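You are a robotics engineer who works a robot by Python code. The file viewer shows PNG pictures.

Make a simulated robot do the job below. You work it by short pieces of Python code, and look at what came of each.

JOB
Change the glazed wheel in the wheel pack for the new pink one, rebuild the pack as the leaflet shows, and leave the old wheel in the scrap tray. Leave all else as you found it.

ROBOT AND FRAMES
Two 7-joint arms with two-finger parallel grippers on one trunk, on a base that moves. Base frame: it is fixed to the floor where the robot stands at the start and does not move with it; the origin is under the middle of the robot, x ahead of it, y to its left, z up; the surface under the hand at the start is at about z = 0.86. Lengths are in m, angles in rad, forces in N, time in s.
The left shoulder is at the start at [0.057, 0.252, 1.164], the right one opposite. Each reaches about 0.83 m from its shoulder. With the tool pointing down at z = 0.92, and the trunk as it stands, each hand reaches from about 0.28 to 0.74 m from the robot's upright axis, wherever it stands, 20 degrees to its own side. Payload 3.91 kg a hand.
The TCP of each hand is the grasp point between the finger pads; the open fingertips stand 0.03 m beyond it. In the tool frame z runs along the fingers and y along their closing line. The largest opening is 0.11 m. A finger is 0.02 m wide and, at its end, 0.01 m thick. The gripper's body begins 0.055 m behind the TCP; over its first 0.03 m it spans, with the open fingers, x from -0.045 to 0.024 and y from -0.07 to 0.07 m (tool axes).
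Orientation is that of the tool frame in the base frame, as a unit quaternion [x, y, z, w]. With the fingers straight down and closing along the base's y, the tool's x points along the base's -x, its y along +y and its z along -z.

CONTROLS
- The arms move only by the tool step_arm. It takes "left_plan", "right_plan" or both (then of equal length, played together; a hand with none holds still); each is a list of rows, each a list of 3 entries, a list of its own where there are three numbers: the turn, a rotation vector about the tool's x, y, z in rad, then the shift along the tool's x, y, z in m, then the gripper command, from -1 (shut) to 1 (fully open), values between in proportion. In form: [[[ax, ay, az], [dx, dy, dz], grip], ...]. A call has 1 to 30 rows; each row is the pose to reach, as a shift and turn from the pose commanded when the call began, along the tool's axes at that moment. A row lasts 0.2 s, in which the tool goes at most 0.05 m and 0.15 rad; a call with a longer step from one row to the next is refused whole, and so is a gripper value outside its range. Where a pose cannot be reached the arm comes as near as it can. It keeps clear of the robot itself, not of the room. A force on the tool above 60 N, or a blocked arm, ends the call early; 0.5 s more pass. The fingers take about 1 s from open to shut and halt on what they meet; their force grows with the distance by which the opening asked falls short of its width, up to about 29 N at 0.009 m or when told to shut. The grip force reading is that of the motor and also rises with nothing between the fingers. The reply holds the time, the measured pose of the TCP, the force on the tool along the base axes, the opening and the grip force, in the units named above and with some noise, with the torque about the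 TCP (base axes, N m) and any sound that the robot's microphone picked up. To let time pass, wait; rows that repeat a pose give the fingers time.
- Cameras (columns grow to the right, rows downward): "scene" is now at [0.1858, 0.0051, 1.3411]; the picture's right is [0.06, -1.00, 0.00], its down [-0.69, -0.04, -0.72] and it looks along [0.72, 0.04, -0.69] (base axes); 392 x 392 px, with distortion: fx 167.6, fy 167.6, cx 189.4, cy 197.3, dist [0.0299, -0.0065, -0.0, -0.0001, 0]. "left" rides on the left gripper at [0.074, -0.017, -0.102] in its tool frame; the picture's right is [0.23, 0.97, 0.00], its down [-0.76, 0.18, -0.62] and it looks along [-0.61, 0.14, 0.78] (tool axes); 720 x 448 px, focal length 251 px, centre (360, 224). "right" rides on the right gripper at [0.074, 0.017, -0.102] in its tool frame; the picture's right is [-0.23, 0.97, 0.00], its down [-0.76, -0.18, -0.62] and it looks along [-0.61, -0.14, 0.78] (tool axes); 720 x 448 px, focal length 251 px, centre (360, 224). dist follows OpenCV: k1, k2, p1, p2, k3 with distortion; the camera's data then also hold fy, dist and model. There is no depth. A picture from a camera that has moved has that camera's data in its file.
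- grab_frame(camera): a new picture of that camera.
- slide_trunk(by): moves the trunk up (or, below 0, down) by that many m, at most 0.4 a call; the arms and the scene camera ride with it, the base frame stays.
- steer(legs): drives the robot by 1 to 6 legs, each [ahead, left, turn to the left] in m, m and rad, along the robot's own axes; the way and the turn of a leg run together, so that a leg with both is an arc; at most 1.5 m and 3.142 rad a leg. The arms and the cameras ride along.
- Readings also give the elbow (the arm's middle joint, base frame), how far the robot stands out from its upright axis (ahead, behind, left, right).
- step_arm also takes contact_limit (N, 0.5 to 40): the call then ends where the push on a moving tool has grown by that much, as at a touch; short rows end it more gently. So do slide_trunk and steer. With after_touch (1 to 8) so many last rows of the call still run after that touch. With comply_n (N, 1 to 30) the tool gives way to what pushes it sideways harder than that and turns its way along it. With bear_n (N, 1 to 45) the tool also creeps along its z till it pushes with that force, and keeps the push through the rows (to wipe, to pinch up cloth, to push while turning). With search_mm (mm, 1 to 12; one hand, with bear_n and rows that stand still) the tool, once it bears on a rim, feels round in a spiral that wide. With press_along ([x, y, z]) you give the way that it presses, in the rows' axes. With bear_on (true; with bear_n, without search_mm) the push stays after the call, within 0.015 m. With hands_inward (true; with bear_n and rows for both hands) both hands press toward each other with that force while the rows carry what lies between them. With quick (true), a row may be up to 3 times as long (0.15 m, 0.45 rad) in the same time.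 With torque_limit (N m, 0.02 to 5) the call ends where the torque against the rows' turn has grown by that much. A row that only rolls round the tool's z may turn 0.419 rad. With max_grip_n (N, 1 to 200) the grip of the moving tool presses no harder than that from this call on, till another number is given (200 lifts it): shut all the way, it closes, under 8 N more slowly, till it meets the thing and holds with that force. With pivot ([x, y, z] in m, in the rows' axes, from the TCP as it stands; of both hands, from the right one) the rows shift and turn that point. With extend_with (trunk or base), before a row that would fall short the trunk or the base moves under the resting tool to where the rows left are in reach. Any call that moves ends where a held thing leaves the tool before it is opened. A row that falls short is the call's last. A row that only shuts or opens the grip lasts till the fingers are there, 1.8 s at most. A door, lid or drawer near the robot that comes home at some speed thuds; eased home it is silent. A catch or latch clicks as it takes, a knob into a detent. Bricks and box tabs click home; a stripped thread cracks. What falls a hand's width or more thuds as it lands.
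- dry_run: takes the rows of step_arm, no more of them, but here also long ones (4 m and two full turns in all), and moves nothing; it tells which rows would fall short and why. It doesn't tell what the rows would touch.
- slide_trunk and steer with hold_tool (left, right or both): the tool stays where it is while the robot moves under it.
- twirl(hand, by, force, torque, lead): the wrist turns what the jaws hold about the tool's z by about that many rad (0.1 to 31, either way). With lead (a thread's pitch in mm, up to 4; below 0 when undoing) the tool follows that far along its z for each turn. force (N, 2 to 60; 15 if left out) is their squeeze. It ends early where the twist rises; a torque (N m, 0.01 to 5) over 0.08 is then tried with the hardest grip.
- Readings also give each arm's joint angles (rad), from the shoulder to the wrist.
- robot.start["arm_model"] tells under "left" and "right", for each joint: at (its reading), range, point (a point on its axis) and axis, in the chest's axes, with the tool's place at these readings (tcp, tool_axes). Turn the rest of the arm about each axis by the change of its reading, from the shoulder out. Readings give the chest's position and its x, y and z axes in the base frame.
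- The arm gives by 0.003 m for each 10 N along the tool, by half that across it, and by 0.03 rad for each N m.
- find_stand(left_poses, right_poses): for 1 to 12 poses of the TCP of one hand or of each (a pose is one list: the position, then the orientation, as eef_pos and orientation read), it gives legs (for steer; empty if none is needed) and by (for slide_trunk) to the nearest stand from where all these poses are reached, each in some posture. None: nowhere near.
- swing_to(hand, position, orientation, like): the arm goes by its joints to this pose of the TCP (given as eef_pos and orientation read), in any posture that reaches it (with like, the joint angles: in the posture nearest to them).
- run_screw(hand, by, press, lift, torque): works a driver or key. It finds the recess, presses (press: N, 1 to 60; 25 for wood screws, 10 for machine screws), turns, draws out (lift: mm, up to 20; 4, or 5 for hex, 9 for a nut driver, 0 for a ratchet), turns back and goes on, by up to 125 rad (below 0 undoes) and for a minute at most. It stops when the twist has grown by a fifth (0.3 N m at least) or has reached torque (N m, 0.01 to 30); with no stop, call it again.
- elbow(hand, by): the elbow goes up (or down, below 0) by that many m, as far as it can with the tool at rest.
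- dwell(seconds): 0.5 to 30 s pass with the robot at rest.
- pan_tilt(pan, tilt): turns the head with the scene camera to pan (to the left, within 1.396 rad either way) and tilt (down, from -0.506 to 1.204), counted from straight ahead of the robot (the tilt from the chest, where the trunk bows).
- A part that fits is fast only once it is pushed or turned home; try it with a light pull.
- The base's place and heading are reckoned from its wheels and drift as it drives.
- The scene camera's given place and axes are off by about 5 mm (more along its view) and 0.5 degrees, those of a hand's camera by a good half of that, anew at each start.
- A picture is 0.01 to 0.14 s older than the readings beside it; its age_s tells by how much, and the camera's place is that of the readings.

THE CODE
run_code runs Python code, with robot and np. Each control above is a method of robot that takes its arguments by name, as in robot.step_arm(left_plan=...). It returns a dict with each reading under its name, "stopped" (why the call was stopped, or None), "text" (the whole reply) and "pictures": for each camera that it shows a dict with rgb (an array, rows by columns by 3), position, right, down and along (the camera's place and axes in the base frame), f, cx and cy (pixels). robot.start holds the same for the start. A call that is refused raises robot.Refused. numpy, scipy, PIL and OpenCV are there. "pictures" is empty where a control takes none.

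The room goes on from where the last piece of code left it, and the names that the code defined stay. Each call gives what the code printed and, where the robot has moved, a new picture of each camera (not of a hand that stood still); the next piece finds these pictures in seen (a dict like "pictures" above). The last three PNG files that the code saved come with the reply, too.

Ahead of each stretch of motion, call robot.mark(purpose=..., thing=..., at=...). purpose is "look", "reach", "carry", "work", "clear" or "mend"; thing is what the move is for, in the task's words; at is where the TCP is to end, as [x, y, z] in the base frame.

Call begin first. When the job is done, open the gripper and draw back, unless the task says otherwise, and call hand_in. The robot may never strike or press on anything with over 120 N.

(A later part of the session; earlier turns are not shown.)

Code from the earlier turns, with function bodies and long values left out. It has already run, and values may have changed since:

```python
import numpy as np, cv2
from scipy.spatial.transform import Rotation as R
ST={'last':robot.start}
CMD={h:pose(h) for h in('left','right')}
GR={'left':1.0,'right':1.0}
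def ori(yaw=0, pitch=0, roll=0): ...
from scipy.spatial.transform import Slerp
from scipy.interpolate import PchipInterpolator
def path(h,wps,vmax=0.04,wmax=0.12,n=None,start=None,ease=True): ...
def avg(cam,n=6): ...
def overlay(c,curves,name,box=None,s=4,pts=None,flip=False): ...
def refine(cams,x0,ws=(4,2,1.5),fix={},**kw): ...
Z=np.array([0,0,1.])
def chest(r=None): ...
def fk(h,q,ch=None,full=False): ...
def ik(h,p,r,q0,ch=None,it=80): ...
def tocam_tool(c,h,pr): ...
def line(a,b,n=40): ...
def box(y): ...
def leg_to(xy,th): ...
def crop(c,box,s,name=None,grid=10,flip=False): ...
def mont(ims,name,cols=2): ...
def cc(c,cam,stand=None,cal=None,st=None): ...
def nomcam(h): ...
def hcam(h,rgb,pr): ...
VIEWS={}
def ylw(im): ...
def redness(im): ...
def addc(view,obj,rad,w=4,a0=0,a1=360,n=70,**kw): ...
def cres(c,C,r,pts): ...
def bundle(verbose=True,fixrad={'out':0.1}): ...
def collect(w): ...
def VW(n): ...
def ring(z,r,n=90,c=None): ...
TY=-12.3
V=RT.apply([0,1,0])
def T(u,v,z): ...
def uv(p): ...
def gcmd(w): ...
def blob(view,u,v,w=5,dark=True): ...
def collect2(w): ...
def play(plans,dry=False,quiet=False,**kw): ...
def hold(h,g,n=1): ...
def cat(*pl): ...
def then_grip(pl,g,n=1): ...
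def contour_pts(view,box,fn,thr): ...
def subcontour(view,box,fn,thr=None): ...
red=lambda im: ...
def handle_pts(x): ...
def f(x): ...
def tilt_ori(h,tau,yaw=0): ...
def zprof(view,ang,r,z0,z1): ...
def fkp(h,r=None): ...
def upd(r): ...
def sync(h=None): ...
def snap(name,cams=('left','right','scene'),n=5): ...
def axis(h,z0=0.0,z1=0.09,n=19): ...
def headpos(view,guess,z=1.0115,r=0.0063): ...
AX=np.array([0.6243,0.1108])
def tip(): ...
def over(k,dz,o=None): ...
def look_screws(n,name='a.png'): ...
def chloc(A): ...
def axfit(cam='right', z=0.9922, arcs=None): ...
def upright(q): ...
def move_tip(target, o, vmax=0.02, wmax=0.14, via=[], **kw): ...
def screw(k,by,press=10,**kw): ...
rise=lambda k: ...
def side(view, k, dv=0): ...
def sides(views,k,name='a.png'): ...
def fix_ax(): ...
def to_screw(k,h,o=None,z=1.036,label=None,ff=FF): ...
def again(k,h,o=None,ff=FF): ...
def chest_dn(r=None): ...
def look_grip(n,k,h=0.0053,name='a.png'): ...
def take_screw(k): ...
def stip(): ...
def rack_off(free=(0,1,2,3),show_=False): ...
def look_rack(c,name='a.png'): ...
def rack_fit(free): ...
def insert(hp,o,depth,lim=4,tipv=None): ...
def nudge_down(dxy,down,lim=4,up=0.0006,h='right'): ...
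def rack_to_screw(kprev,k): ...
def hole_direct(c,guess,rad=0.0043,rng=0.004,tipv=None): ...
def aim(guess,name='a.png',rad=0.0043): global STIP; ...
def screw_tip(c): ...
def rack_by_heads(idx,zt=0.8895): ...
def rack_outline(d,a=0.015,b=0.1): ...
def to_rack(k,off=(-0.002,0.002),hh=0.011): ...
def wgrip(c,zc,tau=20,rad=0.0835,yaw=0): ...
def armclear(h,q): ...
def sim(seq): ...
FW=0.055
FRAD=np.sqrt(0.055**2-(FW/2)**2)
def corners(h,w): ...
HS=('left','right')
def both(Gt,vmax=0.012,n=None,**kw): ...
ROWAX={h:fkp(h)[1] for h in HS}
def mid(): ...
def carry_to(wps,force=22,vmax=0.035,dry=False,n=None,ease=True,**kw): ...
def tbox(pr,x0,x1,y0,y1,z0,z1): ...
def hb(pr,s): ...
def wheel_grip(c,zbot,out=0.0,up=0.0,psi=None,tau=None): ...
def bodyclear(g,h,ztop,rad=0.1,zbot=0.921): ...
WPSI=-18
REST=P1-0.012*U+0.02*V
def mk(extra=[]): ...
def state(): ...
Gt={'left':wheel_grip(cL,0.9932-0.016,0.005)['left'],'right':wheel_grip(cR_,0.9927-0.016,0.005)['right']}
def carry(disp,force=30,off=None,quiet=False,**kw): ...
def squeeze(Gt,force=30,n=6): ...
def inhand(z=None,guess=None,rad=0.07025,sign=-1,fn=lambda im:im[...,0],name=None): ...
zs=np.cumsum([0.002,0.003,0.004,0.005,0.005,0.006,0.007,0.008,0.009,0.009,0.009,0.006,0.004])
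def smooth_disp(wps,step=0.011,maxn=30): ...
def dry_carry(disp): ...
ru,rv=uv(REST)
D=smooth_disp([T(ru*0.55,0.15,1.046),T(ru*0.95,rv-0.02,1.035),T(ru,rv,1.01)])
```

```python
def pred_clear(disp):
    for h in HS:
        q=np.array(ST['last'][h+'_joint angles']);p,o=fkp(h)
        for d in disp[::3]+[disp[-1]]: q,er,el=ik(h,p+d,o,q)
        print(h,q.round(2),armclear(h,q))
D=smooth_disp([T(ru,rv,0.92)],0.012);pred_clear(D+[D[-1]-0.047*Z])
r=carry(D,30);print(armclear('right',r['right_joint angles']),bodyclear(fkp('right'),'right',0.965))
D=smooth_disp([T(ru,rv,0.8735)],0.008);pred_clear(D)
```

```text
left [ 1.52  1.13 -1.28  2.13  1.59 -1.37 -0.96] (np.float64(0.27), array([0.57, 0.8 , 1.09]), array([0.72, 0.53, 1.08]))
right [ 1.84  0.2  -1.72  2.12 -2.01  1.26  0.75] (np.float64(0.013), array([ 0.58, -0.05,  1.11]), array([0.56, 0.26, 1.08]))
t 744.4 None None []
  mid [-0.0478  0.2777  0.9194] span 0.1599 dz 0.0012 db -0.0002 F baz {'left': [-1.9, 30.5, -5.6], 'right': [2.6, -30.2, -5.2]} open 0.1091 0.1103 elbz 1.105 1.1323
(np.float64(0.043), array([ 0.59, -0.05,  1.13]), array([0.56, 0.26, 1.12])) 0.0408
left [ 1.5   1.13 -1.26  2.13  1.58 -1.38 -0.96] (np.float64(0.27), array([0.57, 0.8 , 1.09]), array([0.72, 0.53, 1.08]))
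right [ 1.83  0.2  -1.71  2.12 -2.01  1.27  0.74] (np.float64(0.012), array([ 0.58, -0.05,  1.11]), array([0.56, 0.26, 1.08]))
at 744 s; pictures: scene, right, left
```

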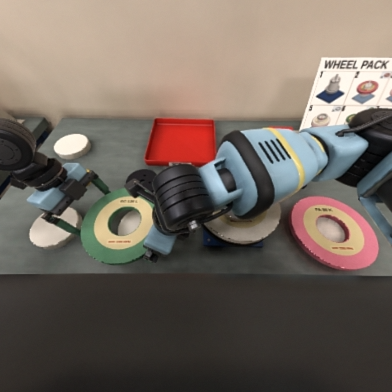

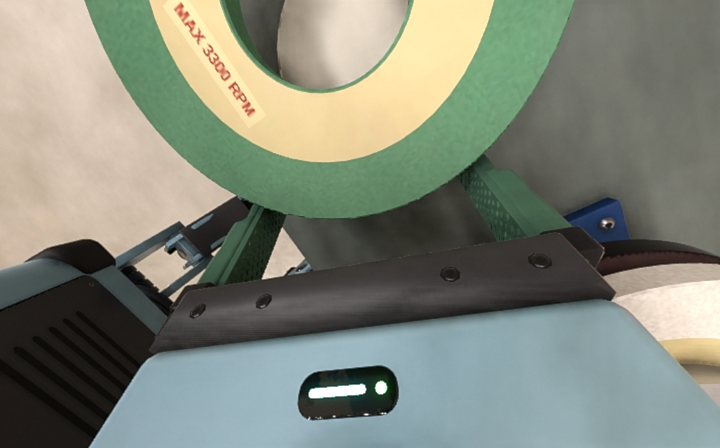

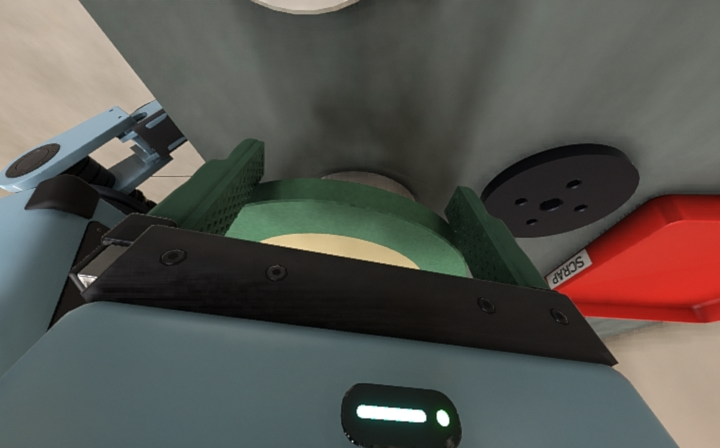

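```python
def set_down(ztouch,step=0.008,force=30):
    m=mid();D=smooth_disp([np.r_[m[:2],ztouch+0.004]],step)
    D=D+[D[-1]-Z*d for d in(0.002,0.004,0.0055,0.0055)]
    return carry(D,force)
r=set_down(0.8738);print(armclear('right',r['right_joint angles']),bodyclear(fkp('right'),'right',0.965))
```

```text
t 747.2 None None []
  mid [-0.0481  0.2775  0.8762] span 0.1601 dz 0.0008 db 0.0006 F baz {'left': [0.3, 29.7, 3.3], 'right': [2.3, -30.4, 4.8]} open 0.1097 0.1104 elbz 1.0923 1.1048
(np.float64(0.013), array([ 0.58, -0.05,  1.1 ]), array([0.56, 0.25, 1.08])) 0.0265
at 747 s; pictures: scene, right, left
```

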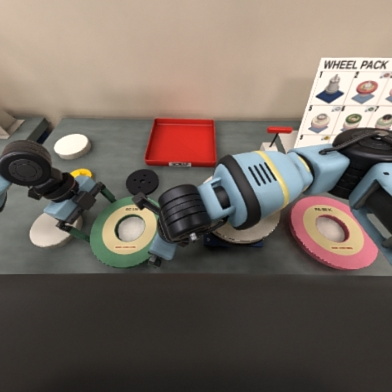

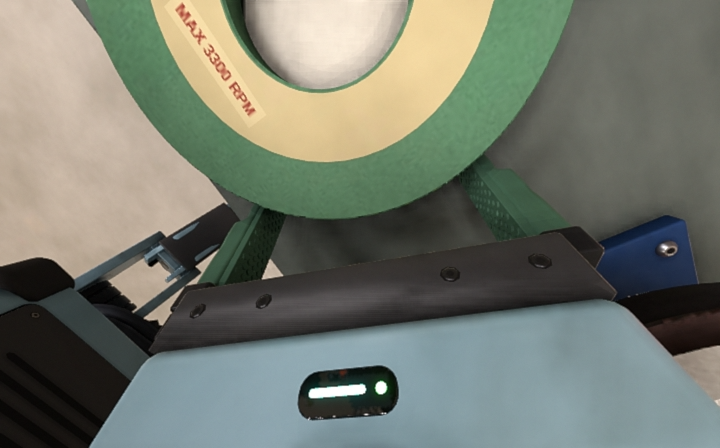

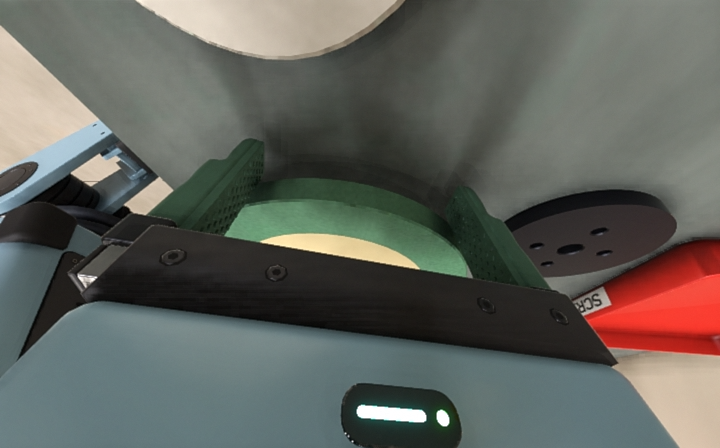

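```python
GREEN=inhand();GREENMID=mid();print(uv(GREEN),GREEN)
def release(out=0.015,up=0.03):
    a=R.from_euler('z',ST['psi'],degrees=True).apply(V)
    seq=[(0.004,0),(0.009,0),(out,0.0005),(out+0.002,0.008),(out+0.003,up*0.6),(out+0.004,up)]
    pl={h+'_plan':[[[0.0,0.0,0.0],[float(x) for x in ROWAX[h].inv().apply(s*a*o+u_*Z)],float(GR[h])] for o,u_ in seq] for h,s in(('left',1),('right',-1))}
    r=upd(robot.step_arm(**pl));sync();print(r['stopped'],r.get('heard'));state();return r
robot.mark(purpose='clear',thing='green wheel',at=list(CMD['right'][0]+0.03*Z))
r=release()
SPO=ori(TY-90-10)
RW=wheel_grip(AX,0.949,0.075,0.07)['right']
def mk():
    pr,qr=CMD['right'];pl,ql=CMD['left']
    a=path('right',[(pr+0.07*Z+0.005*V,),(pr+0.155*Z-0.02*V,),(T(-0.06,-0.05,1.09),),(T(-0.06,-0.14,1.08),),RW])
    b=path('left',[(pl+0.06*Z,),(pl+0.13*Z-0.01*V,),(T(0,0.22,1.075),),(T(0,0.07,1.085),SPO),(T(0,0,1.07),SPO)],n=len(a[0])+3)
    return {'right':a,'left':b}
m=mk();play(m,dry=True);print([round(float(np.linalg.norm(a[0]-b[0])),2) for a,b in zip(m['right'][0],m['left'][0])])
```

```text
wheel rel mid [-0.3865 -0.3135 22.179 ] 0.05 [42]
[-0.0485  0.2771] [0.636  0.3919 0.8984]
None None
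  mid [-0.0487  0.2762  0.9055] span 0.1762 dz -0.0017 db 0.0005 F baz {'left': [0.1, 0.2, 0.3], 'right': [0.0, -0.2, 0.2]} open 0.1077 0.1092 elbz 1.1031 1.1172
every row is in reach
[0.21, 0.21, 0.21, 0.22, 0.23, 0.23, 0.24, 0.25, 0.25, 0.26, 0.27, 0.28, 0.28, 0.26, 0.24, 0.21, 0.19, 0.18]
at 749 s; pictures: scene, right, left
```

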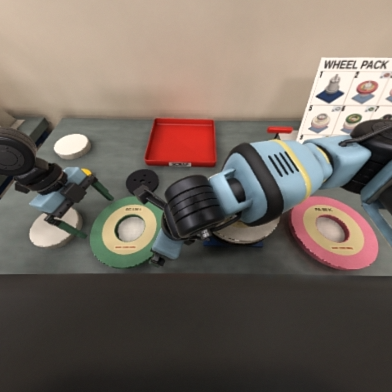

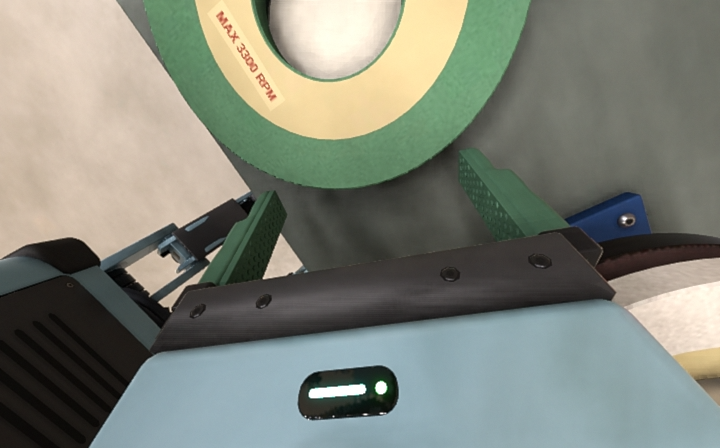

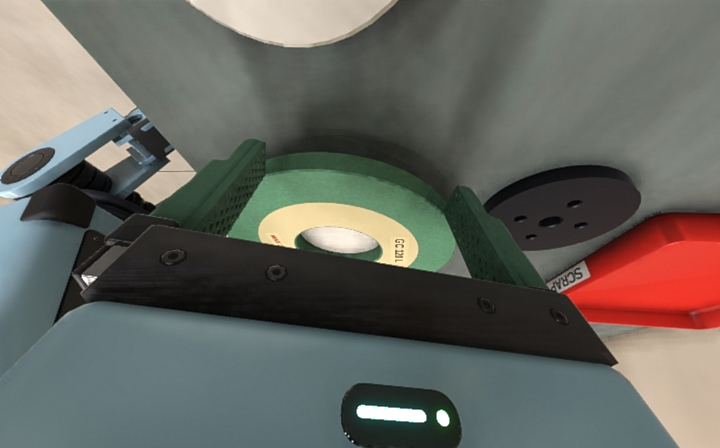

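```python
robot.mark(purpose='reach',thing='upper spacer',at=list(T(0,0,1.07)))
r=play(mk());snap('28')
c=VW('L28')
w=refine([c],[*AX,0.966,0.07025],fix={3:0.07025},fn=lambda im:im[...,2],sign=1,thr=15);print('white label',w)
overlay(c,[ring(0.978,.05),ring(0.978,.038),ring(0.966,.07025),ring(0.991,.0375)],'a.png',(250,20,480,240),5.5)
```

```text
t 752.8 stopped None
right [0.5386, -0.0415, 1.037] [0.854, 0.49, 0.15, -0.088] F [0.0, -0.2, 0.6] T [0.0, -0.03, 0.0] open 0.1092 gf 0.0
left [0.6284, 0.112, 1.0721] [0.829, 0.559, 0.0, 0.0] F [0.6, 0.2, -0.6] T [-0.01, 0.03, -0.02] open 0.1077 gf 0.0
   left joints allow a turn about the tool's z of : [2.793, -3.316]
   right joints allow a turn about the tool's z of : [3.142, -2.618]
white label (array([0.6245, 0.1119, 0.9638, 0.0703]), np.float64(0.07), [90])
at 753 s; pictures: scene, right, left, a.png
```

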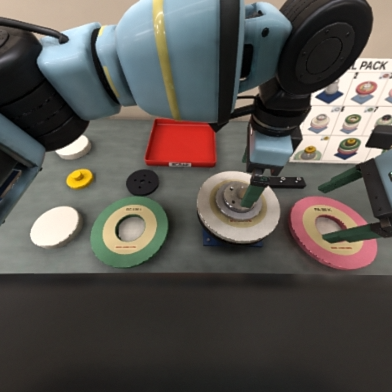

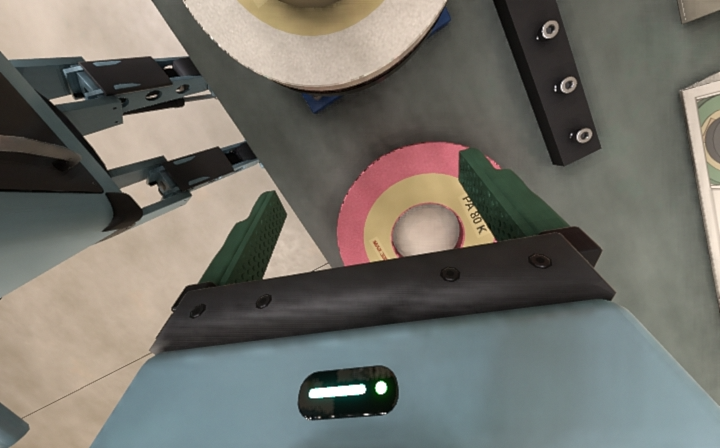

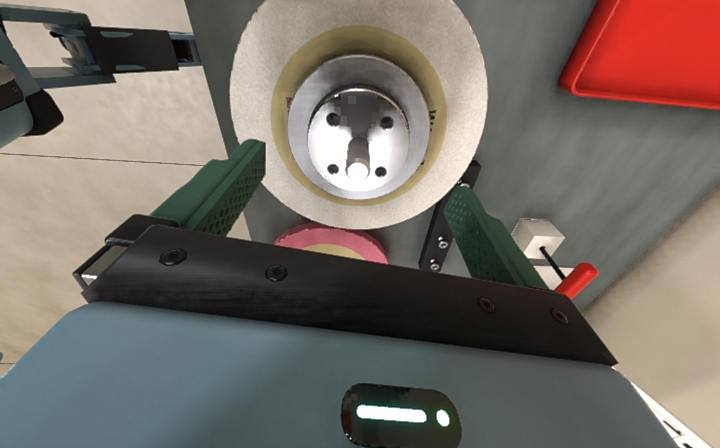

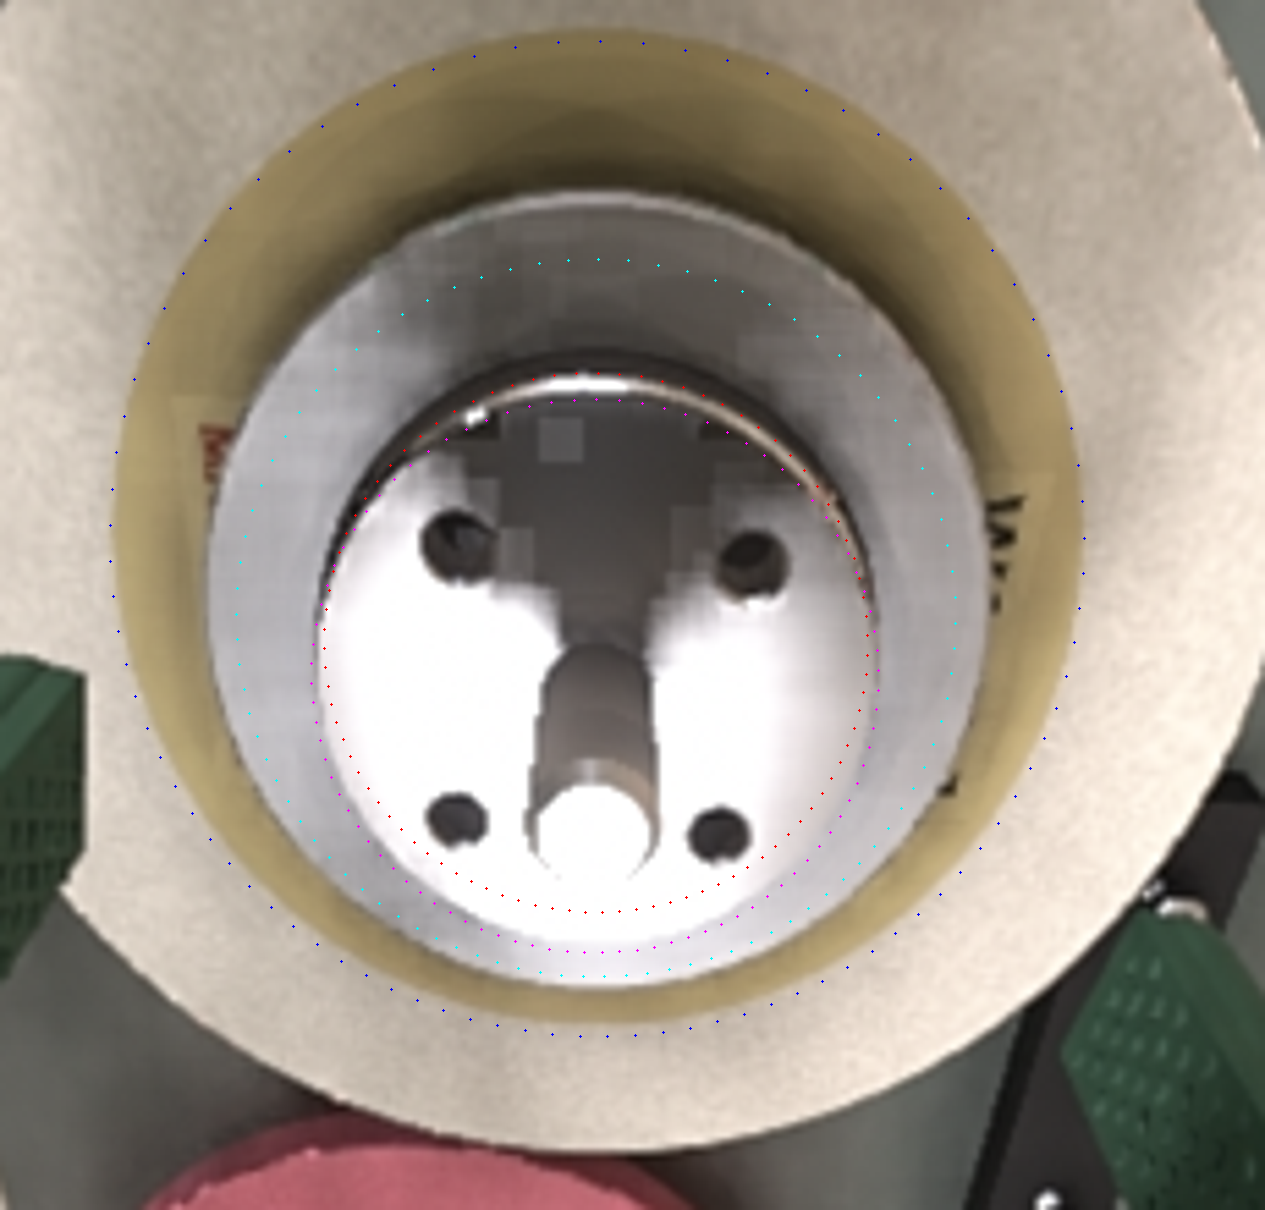

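```python
SPT=9;SPSI=-10;ST['psi']=SPSI
def sp_grip(c,zbot,out=0.0,up=0.0,psi=None,tau=None): 
    tau=tau or SPT;return wgrip(c,zbot+0.02*np.sin(np.radians(tau))+0.001+up,tau,FRAD+out,SPSI if psi is None else psi)
G=sp_grip(AX,0.9645,0.008,0.012);gw=gcmd(FW)
def mk(extra=[]):
    b=path('left',[(G['left'][0]+0.05*Z,G['left'][1],gw),G['left']],n=9)
    a=path('right',[(G['right'][0]+0.022*Z-0.02*V,G['right'][1],gw),G['right']],n=9)
    for g in extra:
        for h,pl in(('right',a),('left',b)): pl[0].append(g[h]);pl[1].append(gw)
    return {'right':a,'left':b}
t=play(mk([sp_grip(AX,0.9645,-0.005),sp_grip(AX,1.045,-0.005),sp_grip(REST,1.045,-0.005),sp_grip(REST,0.97,-0.005),sp_grip(REST,0.897,-0.005)]),dry=True)
if 'every row' in t['text']:
    robot.mark(purpose='reach',thing='upper spacer',at=list(G['right'][0]))
    r=play(mk(),quiet=True);state()
```

```text
every row is in reach
  mid [-0.0004 -0.0013  0.9805] span 0.1112 dz -0.0007 db -0.0001 F baz {'left': [0.0, 1.3, 0.3], 'right': [-0.4, -0.2, 0.8]} open 0.0551 0.0547 elbz 1.1681 1.1426
at 755 s; pictures: scene, right, left
```

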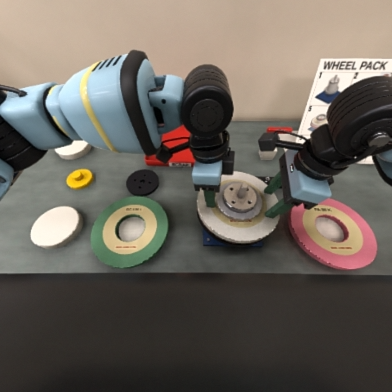

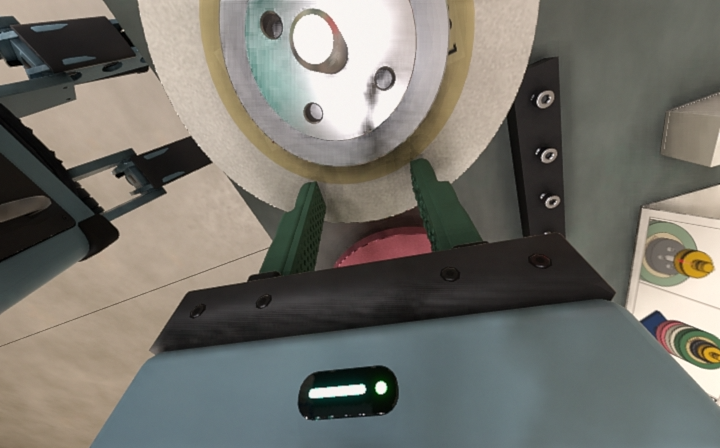

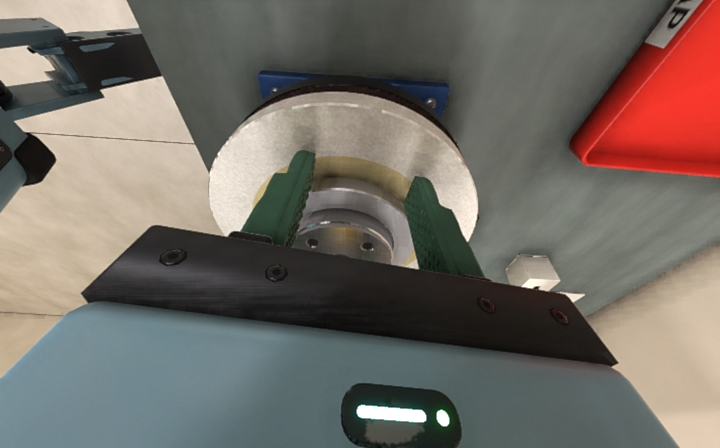

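```python
def labfit(h,guess,kind,arc=(0,360),ws=(6,3,2)):
    c=cc(hcam(h,avg(h,4)['rgb'],fkp(h)),h)
    fn,sg={'green':(lambda im:im[...,0],-1),'white':(lambda im:im[...,2],1),'pink':(lambda im:im[...,1],-1),'old':(lambda im:im[...,1],-1)}[kind]
    x,e,n=refine([(c,*arc)],[*guess,0.07025],ws=ws,fix={3:0.07025},fn=fn,sign=sg,thr=22);print('  ',h,kind,np.r_[uv(x),x[2]].round(4),e,n);return x[:3]
cw=labfit('right',[*AX,0.965],'white',(150,360))
Gt=sp_grip(cw,cw[2],0.003)
Gd={h:(Gt[h][0]-0.003*Z,Gt[h][1]) for h in HS}
r=play({h:path(h,[Gd[h]],n=5,ease=False) for h in HS},contact_limit=3,quiet=True);print(r['stopped']);state()
```

```text
right white [-0.0007  0.0009  0.9644] 0.05 [76]
stopped in row 5 (right hand): the force on the tool changed by as much as was asked; the commanded pose now lies on the row's line, as far along as the tool got
  mid [-0.0007  0.0005  0.9713] span 0.1045 dz -0.0002 db 0.0005 F baz {'left': [-1.3, 0.3, -0.4], 'right': [-0.9, -0.2, 0.6]} open 0.0551 0.0547 elbz 1.1587 1.1348
at 757 s; pictures: scene, right, left
```

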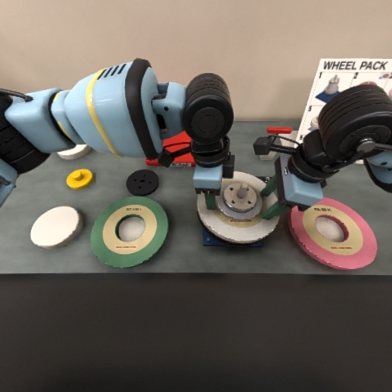

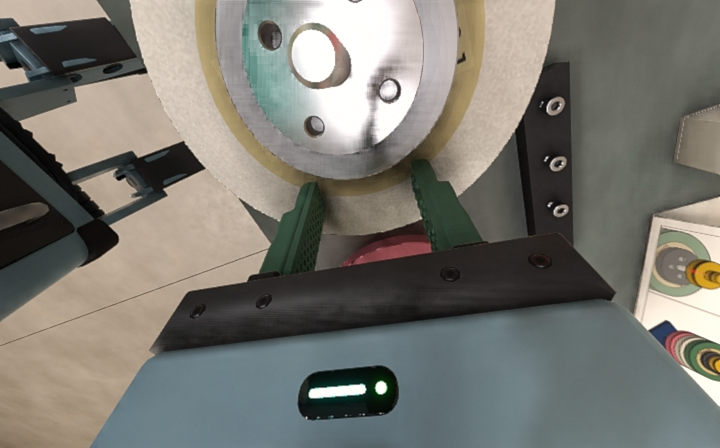

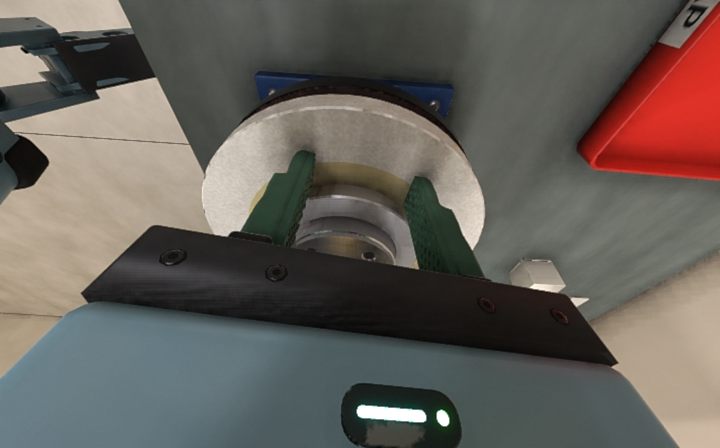

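```python
Gt={h:(np.r_[Gt[h][0][:2],fkp(h)[0][2]],Gt[h][1]) for h in HS}
robot.mark(purpose='work',thing='upper spacer',at=list(Gt['right'][0]))
r=squeeze(Gt,22,5);S1PICK=mid();snap('29',('right',))
robot.mark(purpose='carry',thing='upper spacer',at=list(sp_grip(GREEN,0.90)['right'][0]))
zs=np.cumsum([0.002,0.003,0.004,0.005,0.005,0.006,0.007,0.008,0.009,0.009,0.009,0.006,0.003])
r=carry([z*Z for z in zs],22);snap('30',('right',))
mont([crop(VIEWS['R29'][0],(190,0,490,220),2.4,grid=20),crop(VIEWS['R30'][0],(190,0,490,220),2.4,grid=20)],'a.png')
```

```text
t 757.8 None None []
  mid [-0.0009  0.0007  0.9703] span 0.0938 dz -0.0007 db -0.0006 F baz {'left': [-2.1, 21.2, 3.1], 'right': [-1.2, -22.7, 2.5]} open 0.0558 0.0551 elbz 1.1617 1.1353
t 760.8 None None []
  mid [0.0002 0.0005 1.0467] span 0.0943 dz -0.0001 db -0.0 F baz {'left': [0.0, 22.1, -0.1], 'right': [0.1, -22.0, -1.7]} open 0.0564 0.0558 elbz 1.1995 1.1668
at 761 s; pictures: scene, right, left, a.png
```

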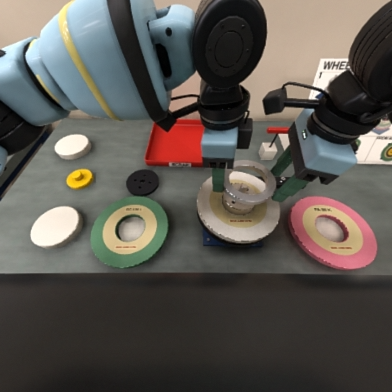

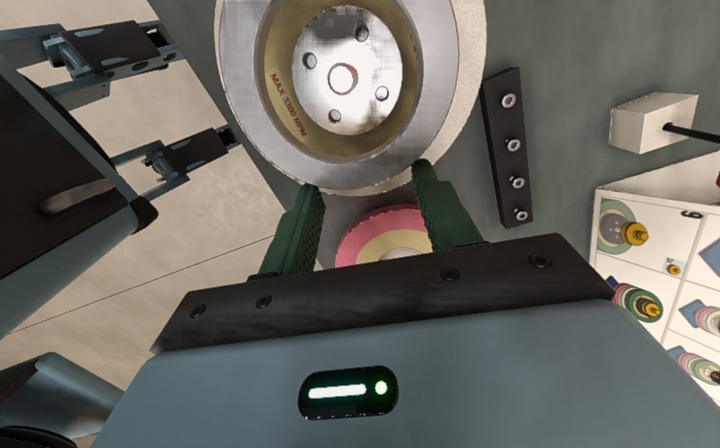

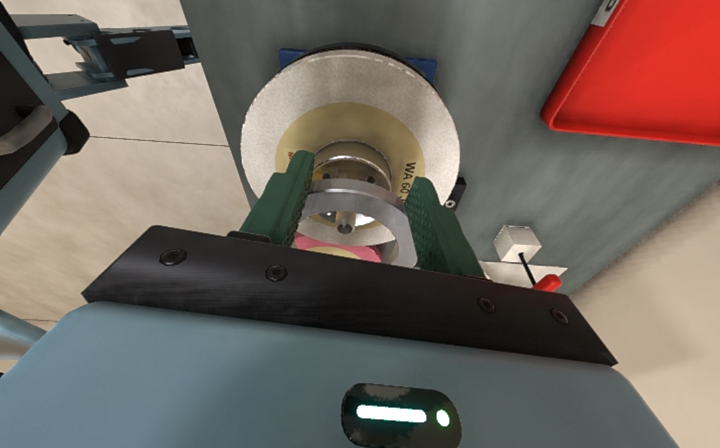

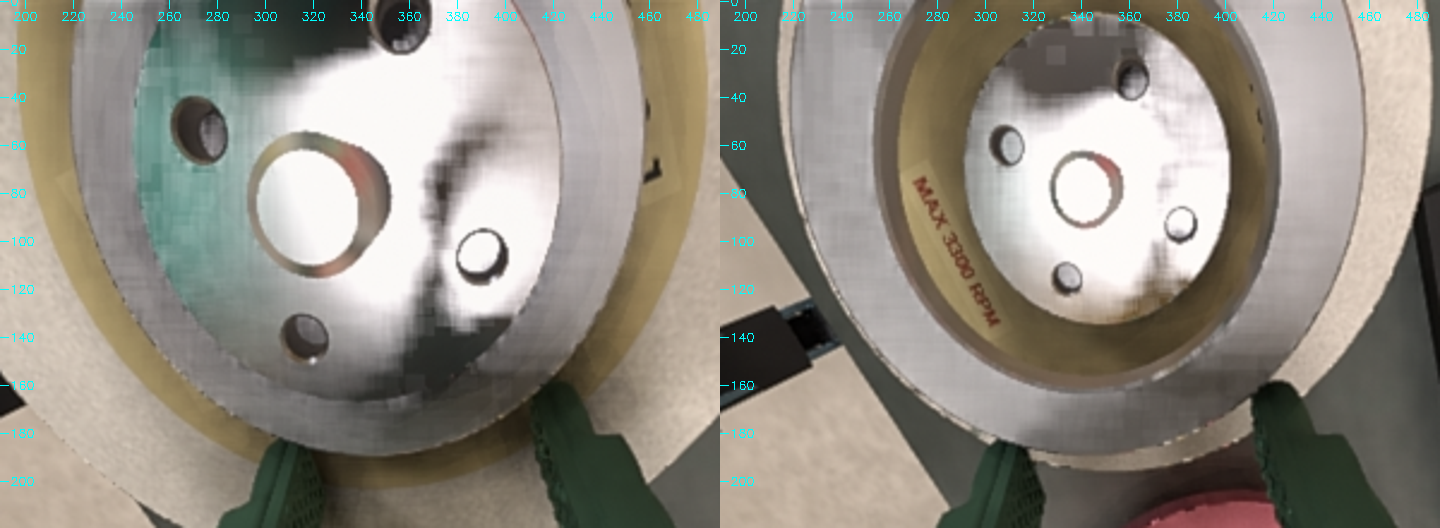

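```python
gu,gv=uv(GREEN)
D=smooth_disp([T(gu*0.55,0.15,1.046),T(gu*0.95,gv-0.025,1.02),T(gu,gv,0.985)],0.0115);dry_carry(D)
r=carry(D,22)
if abs(np.linalg.norm(np.array(r['left_eef_pos'])-r['right_eef_pos']))>0.11:
    D=smooth_disp([T(gu,gv,0.916)],0.011);pred_clear(D);r=carry(D,22)
    cg=labfit('right',GREEN,'green',(150,360));print((mid()-cg)*1000)
```

```text
30 every row is in reach
t 767.2 None None []
  mid [-0.0502  0.2768  0.9858] span 0.0941 dz -0.0006 db -0.0005 F baz {'left': [0.8, 21.7, 0.1], 'right': [-1.4, -22.0, -1.4]} open 0.0561 0.0551 elbz 1.1417 1.1576
left [ 1.67  1.03 -1.34  2.32  1.49 -1.54 -0.49] (np.float64(0.23), array([0.6 , 0.77, 1.11]), array([0.67, 0.47, 1.13]))
right [ 1.85  0.03 -1.55  1.86 -1.75  1.51  0.45] (np.float64(0.031), array([0.6 , 0.01, 1.12]), array([0.61, 0.31, 1.13]))
t 769.6 None None []
  mid [-0.0477  0.2772  0.9159] span 0.0931 dz -0.0004 db -0.0005 F baz {'left': [-0.3, 20.7, -0.1], 'right': [-0.3, -21.3, -1.0]} open 0.0564 0.0555 elbz 1.1128 1.1194
   right green [-0.0478  0.2769  0.8999] 0.04 [75]
[ 0.193   0.3168 15.9544]
at 770 s; pictures: scene, right, left
```

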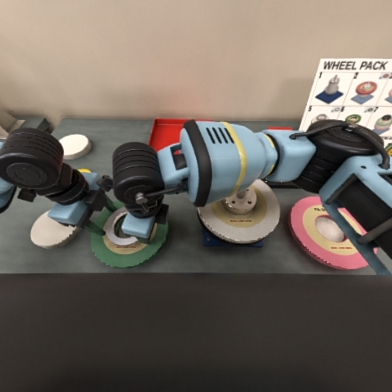

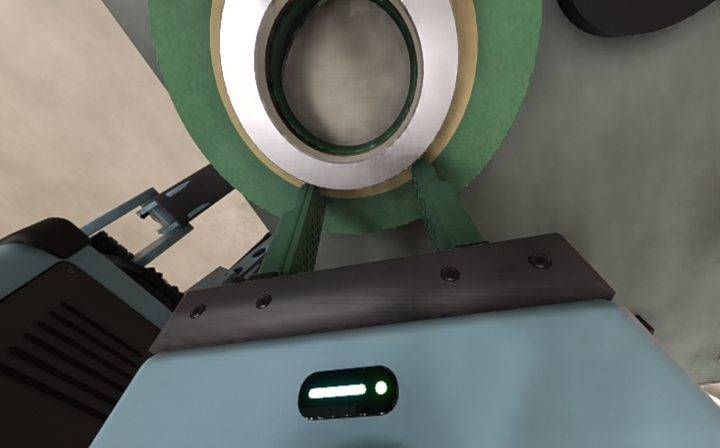

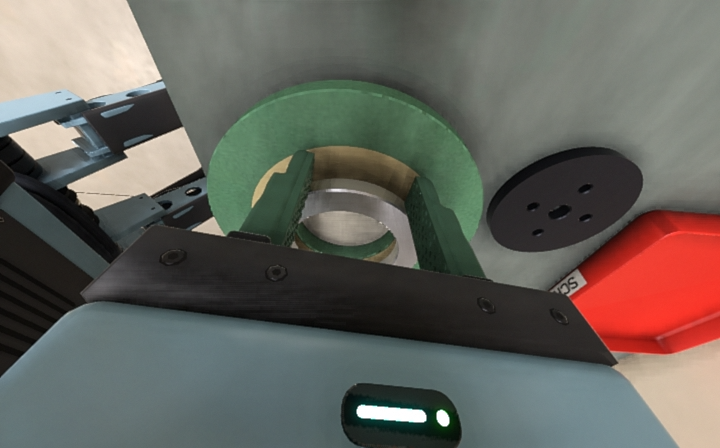

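```python
r=carry([-Z*d for d in(0.003,0.006,0.0085,0.0102,0.0102)],22)
robot.mark(purpose='clear',thing='upper spacer',at=list(CMD['right'][0]+0.02*Z))
def release(out=0.015,up=0.03,go_on=None):
    a=R.from_euler('z',ST['psi'],degrees=True).apply(V)
    seq=[(out*0.35,0),(out*0.75,0),(out,0.002),(out+0.002,up*0.5),(out+0.003,up)]
    pl={h+'_plan':[[[0.0,0.0,0.0],[float(x) for x in ROWAX[h].inv().apply(s*a*o+u_*Z)],float(GR[h])] for o,u_ in seq] for h,s in(('left',1),('right',-1))}
    r=upd(robot.step_arm(**pl));sync();print(r['stopped'],r.get('heard'));return r
r=release(0.009,0.02)
def travel(G,grip,zc=1.088,dry=False,extra=[],vmax=0.04):
    # both hands: up, across over the stud, down to G
    m0={h:CMD[h] for h in HS};W={}
    for h in HS:
        p,q=m0[h];g=G[h];f=lambda t,z:np.r_[p[:2]+(g[0][:2]-p[:2])*t,z];sl=Slerp([0,1],R.concatenate([q,g[1]]));gg=lambda t:GR[h]+(grip-GR[h])*t
        W[h]=[(f(0.02,p[2]+(zc-p[2])*0.55),sl(0.05),gg(0)),(f(0.16,zc-0.006),sl(0.25),gg(0.25)),(f(0.5,zc+0.004),sl(0.6),gg(0.7)),(f(0.88,zc-0.006),sl(0.95),gg(1)),(f(0.99,g[0][2]+(zc-g[0][2])*0.45),g[1],gg(1)),(g[0],g[1],grip)]
    N=max(len(path(h,W[h],vmax)[0]) for h in HS);pl={h:path(h,W[h],vmax,n=N) for h in HS}
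    if dry:
        for g in extra:
            for h in HS: pl[h][0].append(g[h]);pl[h][1].append(grip)
        return play(pl,dry=True)
    r=play(pl,quiet=True);print(r['stopped'],r.get('heard'));return r
ST['psi']=WPSI
G=wheel_grip(AX,0.949,0.014,0.028)
t=travel(G,1,dry=True,extra=[wheel_grip(AX,0.949,-0.005),wheel_grip(AX,1.05,-0.005)])
if 'every row' in t['text']:
    robot.mark(purpose='reach',thing='white wheel',at=list(G['right'][0]))
    r=travel(G,1);state();cw=labfit('right',[*AX,0.965],'white',(170,340));cl=labfit('left',[*AX,0.965],'white',(0,150))
```

```text
t 770.9 None None []
  mid [-0.0475  0.2774  0.9061] span 0.0941 dz 0.0003 db 0.0002 F baz {'left': [1.1, 22.1, 0.3], 'right': [0.1, -20.8, 0.9]} open 0.0564 0.0555 elbz 1.1044 1.1159
None None
every row is in reach
None None
  mid [ 0.0006 -0.0001  0.9703] span 0.1902 dz 0.0014 db 0.0003 F baz {'left': [-0.7, -0.6, -0.1], 'right': [0.4, 0.3, 0.2]} open 0.1075 0.1075 elbz 1.114 1.1252
   right white [-0.0006  0.0025  0.9636] 0.03 [71]
   left white [-0.0007 -0.0012  0.9654] 0.07 [90]
at 776 s; pictures: scene, right, left
```

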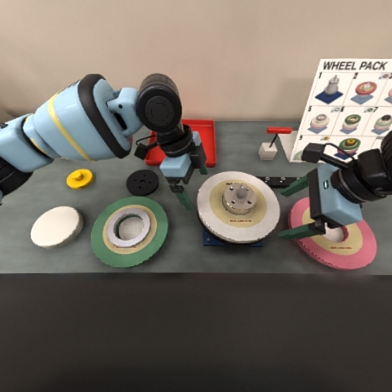

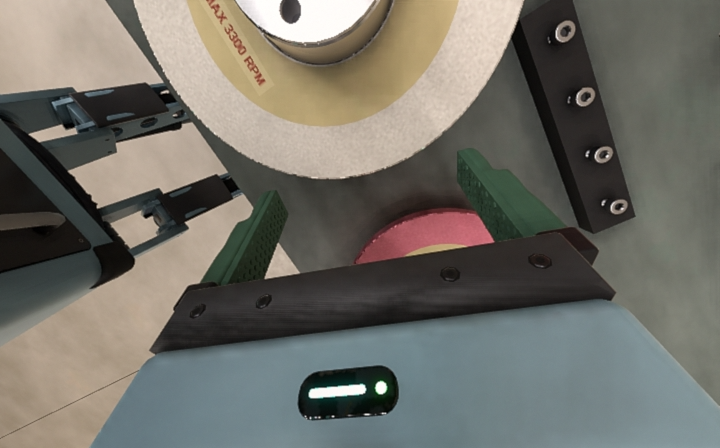

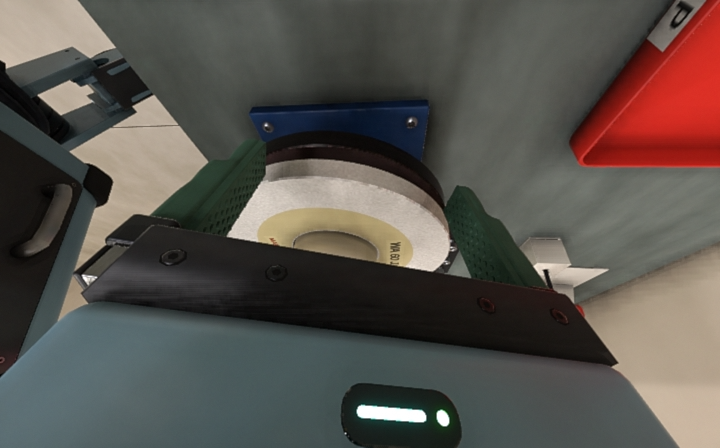

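```python
UNDER=0.005;WRAD=0.0805
def grab_wheel(cl,cr,name,force=30,zl=None,psi=None):
    zr=cr[2]-0.016;zl=(cl[2]+cr[2])/2-0.016 if zl is None else zl
    Gt={'left':wheel_grip(cl,zl,0.005,psi=psi)['left'],'right':wheel_grip(cr,zr,0.005,psi=psi)['right']}
    Gv={'left':wheel_grip(cl,zl,0.011,0.008,psi=psi)['left'],'right':wheel_grip(cr,zr,0.011,0.008,psi=psi)['right']}
    r=play({h:path(h,[Gv[h],Gt[h]],n=6) for h in HS},quiet=True);state()
    robot.mark(purpose='work',thing=name,at=list(Gt['right'][0]))
    return squeeze(Gt,force)
def lift(dz,force=30):
    st=[0.002,0.003,0.004,0.005,0.005,0.006,0.007,0.008]
    while sum(st)+0.011<dz-0.009: st.append(0.009)
    st+=[0.007,0.004];zs=np.cumsum(st);zs*=dz/zs[-1]
    return carry([z*Z for z in zs],force)
r=grab_wheel(cl,cw,'white wheel');WPICK=mid()
w0=inhand(fn=lambda im:im[...,2],sign=1,guess=mid()+[0,0,0.021])
```

```text
mid [-0.0005  0.0011  0.942 ] span 0.1672 dz -0.0001 db 0.0003 F baz {'left': [-0.0, 0.2, 0.2], 'right': [-0.1, 0.5, 0.1]} open 0.1075 0.1075 elbz 1.0964 1.1114
t 778.6 None None []
  mid [0.0004 0.002  0.9425] span 0.1611 dz 0.0004 db 0.0002 F baz {'left': [-2.8, 28.7, -1.4], 'right': [0.2, -30.7, -0.7]} open 0.1089 0.1083 elbz 1.0995 1.1077
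  wheel rel mid [ 0.4538 -0.3685 21.6122] 0.04 [41]
at 779 s; pictures: scene, right, left
```

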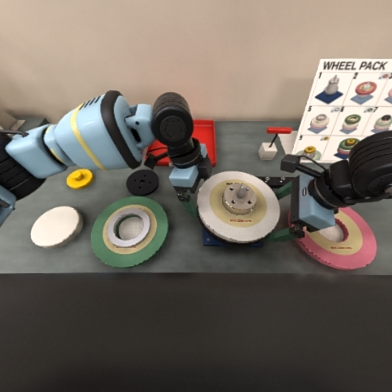

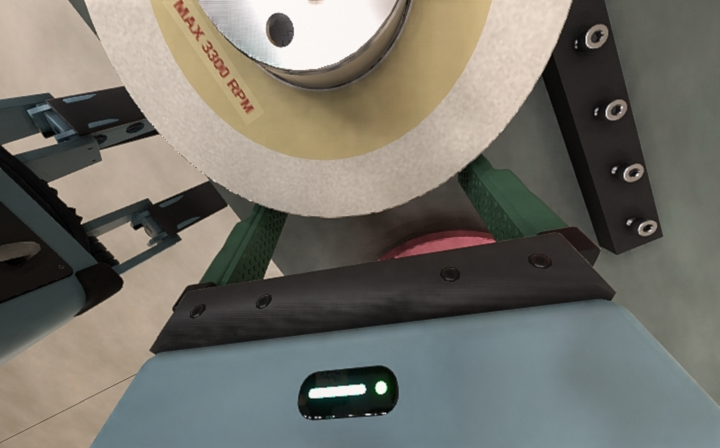

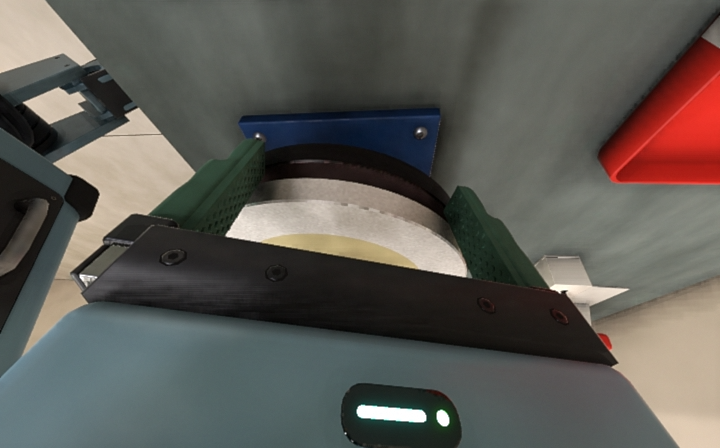

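```python
robot.mark(purpose='carry',thing='white wheel',at=list(wheel_grip(GREEN,0.911)['right'][0]))
r=lift(1.049-mid()[2]);w1=inhand(fn=lambda im:im[...,2],sign=1,guess=mid()+[0,0,0.021])
ok=r['stopped'] is None and abs((w1-mid())[2]-0.0215)<0.002
if ok:
    D=smooth_disp([T(gu*0.55,0.15,1.046),T(gu*0.95,gv-0.025,1.03),T(gu,gv,1.0)],0.0115)
    r=carry(D,30);w1=inhand(fn=lambda im:im[...,2],sign=1,guess=mid()+[0,0,0.021])
    if r['stopped'] is None and abs((w1-mid())[2]-0.0215)<0.002:
        r=carry(smooth_disp([T(gu+0.0005,gv,0.918)],0.011),30)
```

```text
t 782.3 None None []
  mid [0.0006 0.0023 1.0478] span 0.1605 dz 0.0015 db -0.0 F baz {'left': [-1.2, 29.8, -4.3], 'right': [0.8, -31.3, -6.3]} open 0.1091 0.1085 elbz 1.1552 1.1427
  wheel rel mid [ 0.3287 -0.0847 21.7361] 0.05 [41]
t 788.6 None None []
  mid [-0.0498  0.2768  0.9986] span 0.1598 dz 0.0028 db 0.0003 F baz {'left': [-1.9, 28.9, -3.8], 'right': [2.2, -29.6, -5.8]} open 0.1092 0.1087 elbz 1.1221 1.1259
  wheel rel mid [ 0.2883  0.1898 21.9196] 0.07 [41]
t 791.3 None None []
  mid [-0.0478  0.2772  0.9179] span 0.1606 dz 0.004 db 0.0001 F baz {'left': [-1.7, 30.6, -4.8], 'right': [1.8, -29.6, -5.7]} open 0.1092 0.109 elbz 1.0915 1.0765
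at 791 s; pictures: scene, right, left
```

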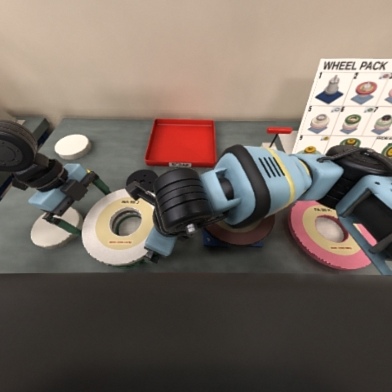

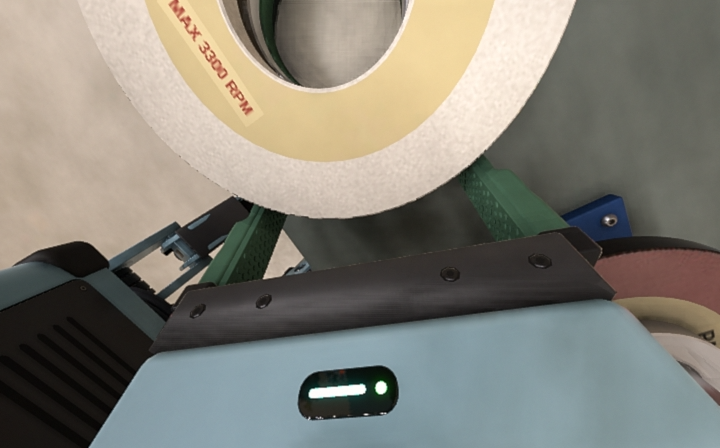

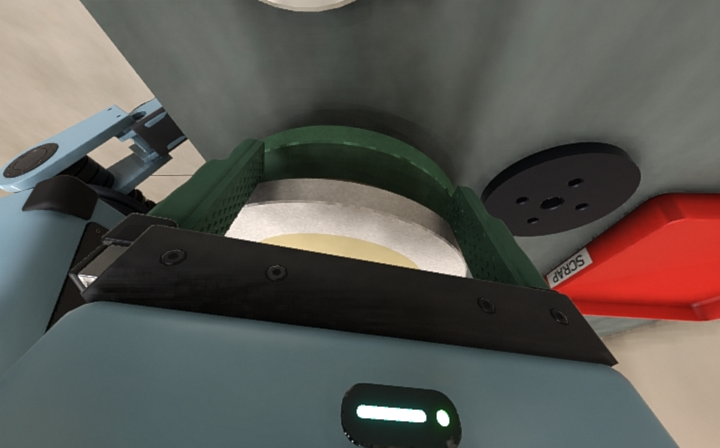

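```python
print(armclear('right',r['right_joint angles']),r['right_joint angles'],r['right_elbow'])
P_,RR,pts,axs=fk('right',r['right_joint angles'],None,True)
for s in np.linspace(0,1,6): p=pts[3]+(pts[5]-pts[3])*s;print(s,uv(p),p[2].round(3))
print(uv(pts[4]),pts[4][2])
pred_clear([-0.007*Z,-0.014*Z])
```

```text
(np.float64(0.02), array([ 0.58, -0.05,  1.08]), array([0.56, 0.26, 1.12])) [1.714, 0.197, -1.492, 2.152, -1.986, 1.501, 0.686] [0.5745, -0.0477, 1.0765]
0.0 [-0.0133 -0.1649] 1.078
0.2 [-0.0301 -0.1062] 1.087
0.4 [-0.047  -0.0474] 1.096
0.6000000000000001 [-0.0639  0.0113] 1.105
0.8 [-0.0807  0.07  ] 1.114
1.0 [-0.0976  0.1287] 1.122
[-0.022  -0.0629] 1.0879601917778956
left [ 1.43  1.12 -1.09  2.16  1.62 -1.49 -0.93] (np.float64(0.281), array([0.57, 0.8 , 1.09]), array([0.72, 0.53, 1.11]))
right [ 1.69  0.2  -1.52  2.15 -2.02  1.48  0.68] (np.float64(0.012), array([ 0.57, -0.05,  1.07]), array([0.56, 0.26, 1.11]))
at 791 s; pictures: none, as the robot has not moved
```

```python
lev=lambda: {h:s*Z*-(corners('left',0.11).mean(0)-corners('right',0.11).mean(0))[2]/2 for h,s in(('left',1),('right',-1))}
r=carry([-Z*d for d in(0.003,0.007,0.0105,0.013,0.0148,0.0148)],30,lev())
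WHITE=inhand(fn=lambda im:im[...,2],sign=1,guess=mid()+[0,0,0.021]);print(uv(WHITE),WHITE[2])
```

```text
t 792.6 None None []
  mid [-0.0484  0.277   0.9045] span 0.16 dz -0.0006 db 0.0011 F baz {'left': [-1.1, 29.0, 0.6], 'right': [2.5, -28.7, -1.7]} open 0.1096 0.1091 elbz 1.0858 1.0708
  wheel rel mid [ 0.0368  0.2232 22.3515] 0.05 [41]
[-0.0484  0.2773] 0.9269
at 793 s; pictures: scene, right, left
```

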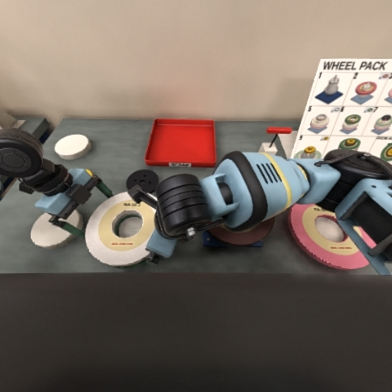

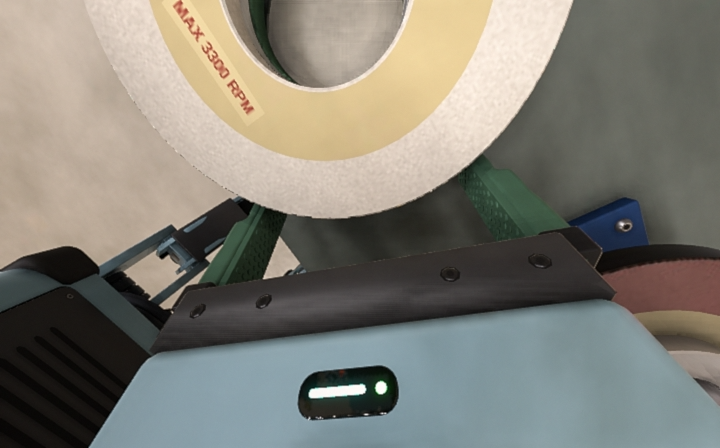

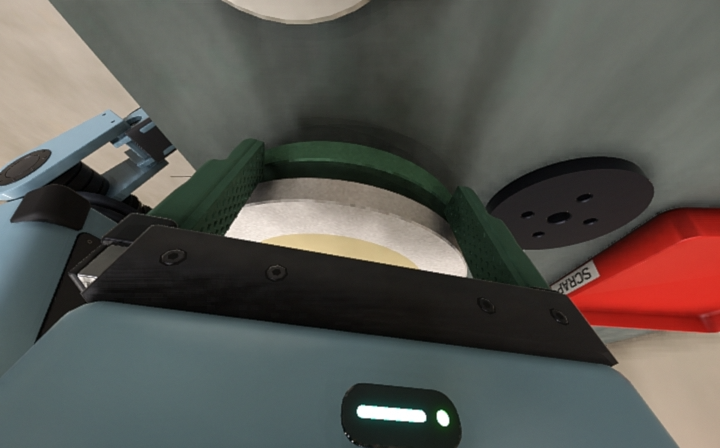

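```python
robot.mark(purpose='clear',thing='white wheel',at=list(CMD['right'][0]+0.03*Z))
r=release(0.015,0.025)
ST['psi']=SPSI
G=sp_grip(AX,0.9365+0.002,0.008,0.012)
t=travel(G,gw,dry=True,extra=[sp_grip(AX,0.9385,-0.005),sp_grip(AX,1.05,-0.005)])
if 'every row' in t['text']:
    robot.mark(purpose='reach',thing='lower spacer',at=list(G['right'][0]))
    r=travel(G,gw);state();co=labfit('right',[*AX,0.9365],'old',(150,360))
```

```text
None None
every row is in reach
None None
  mid [0.0021 0.0017 0.9541] span 0.1111 dz 0.0027 db -0.0014 F baz {'left': [-0.9, 0.3, -0.4], 'right': [-0.9, -0.2, 0.1]} open 0.0546 0.0549 elbz 1.1223 1.1106
   right old [-0.0008  0.0017  0.9361] 0.05 [59]
at 797 s; pictures: scene, right, left
```

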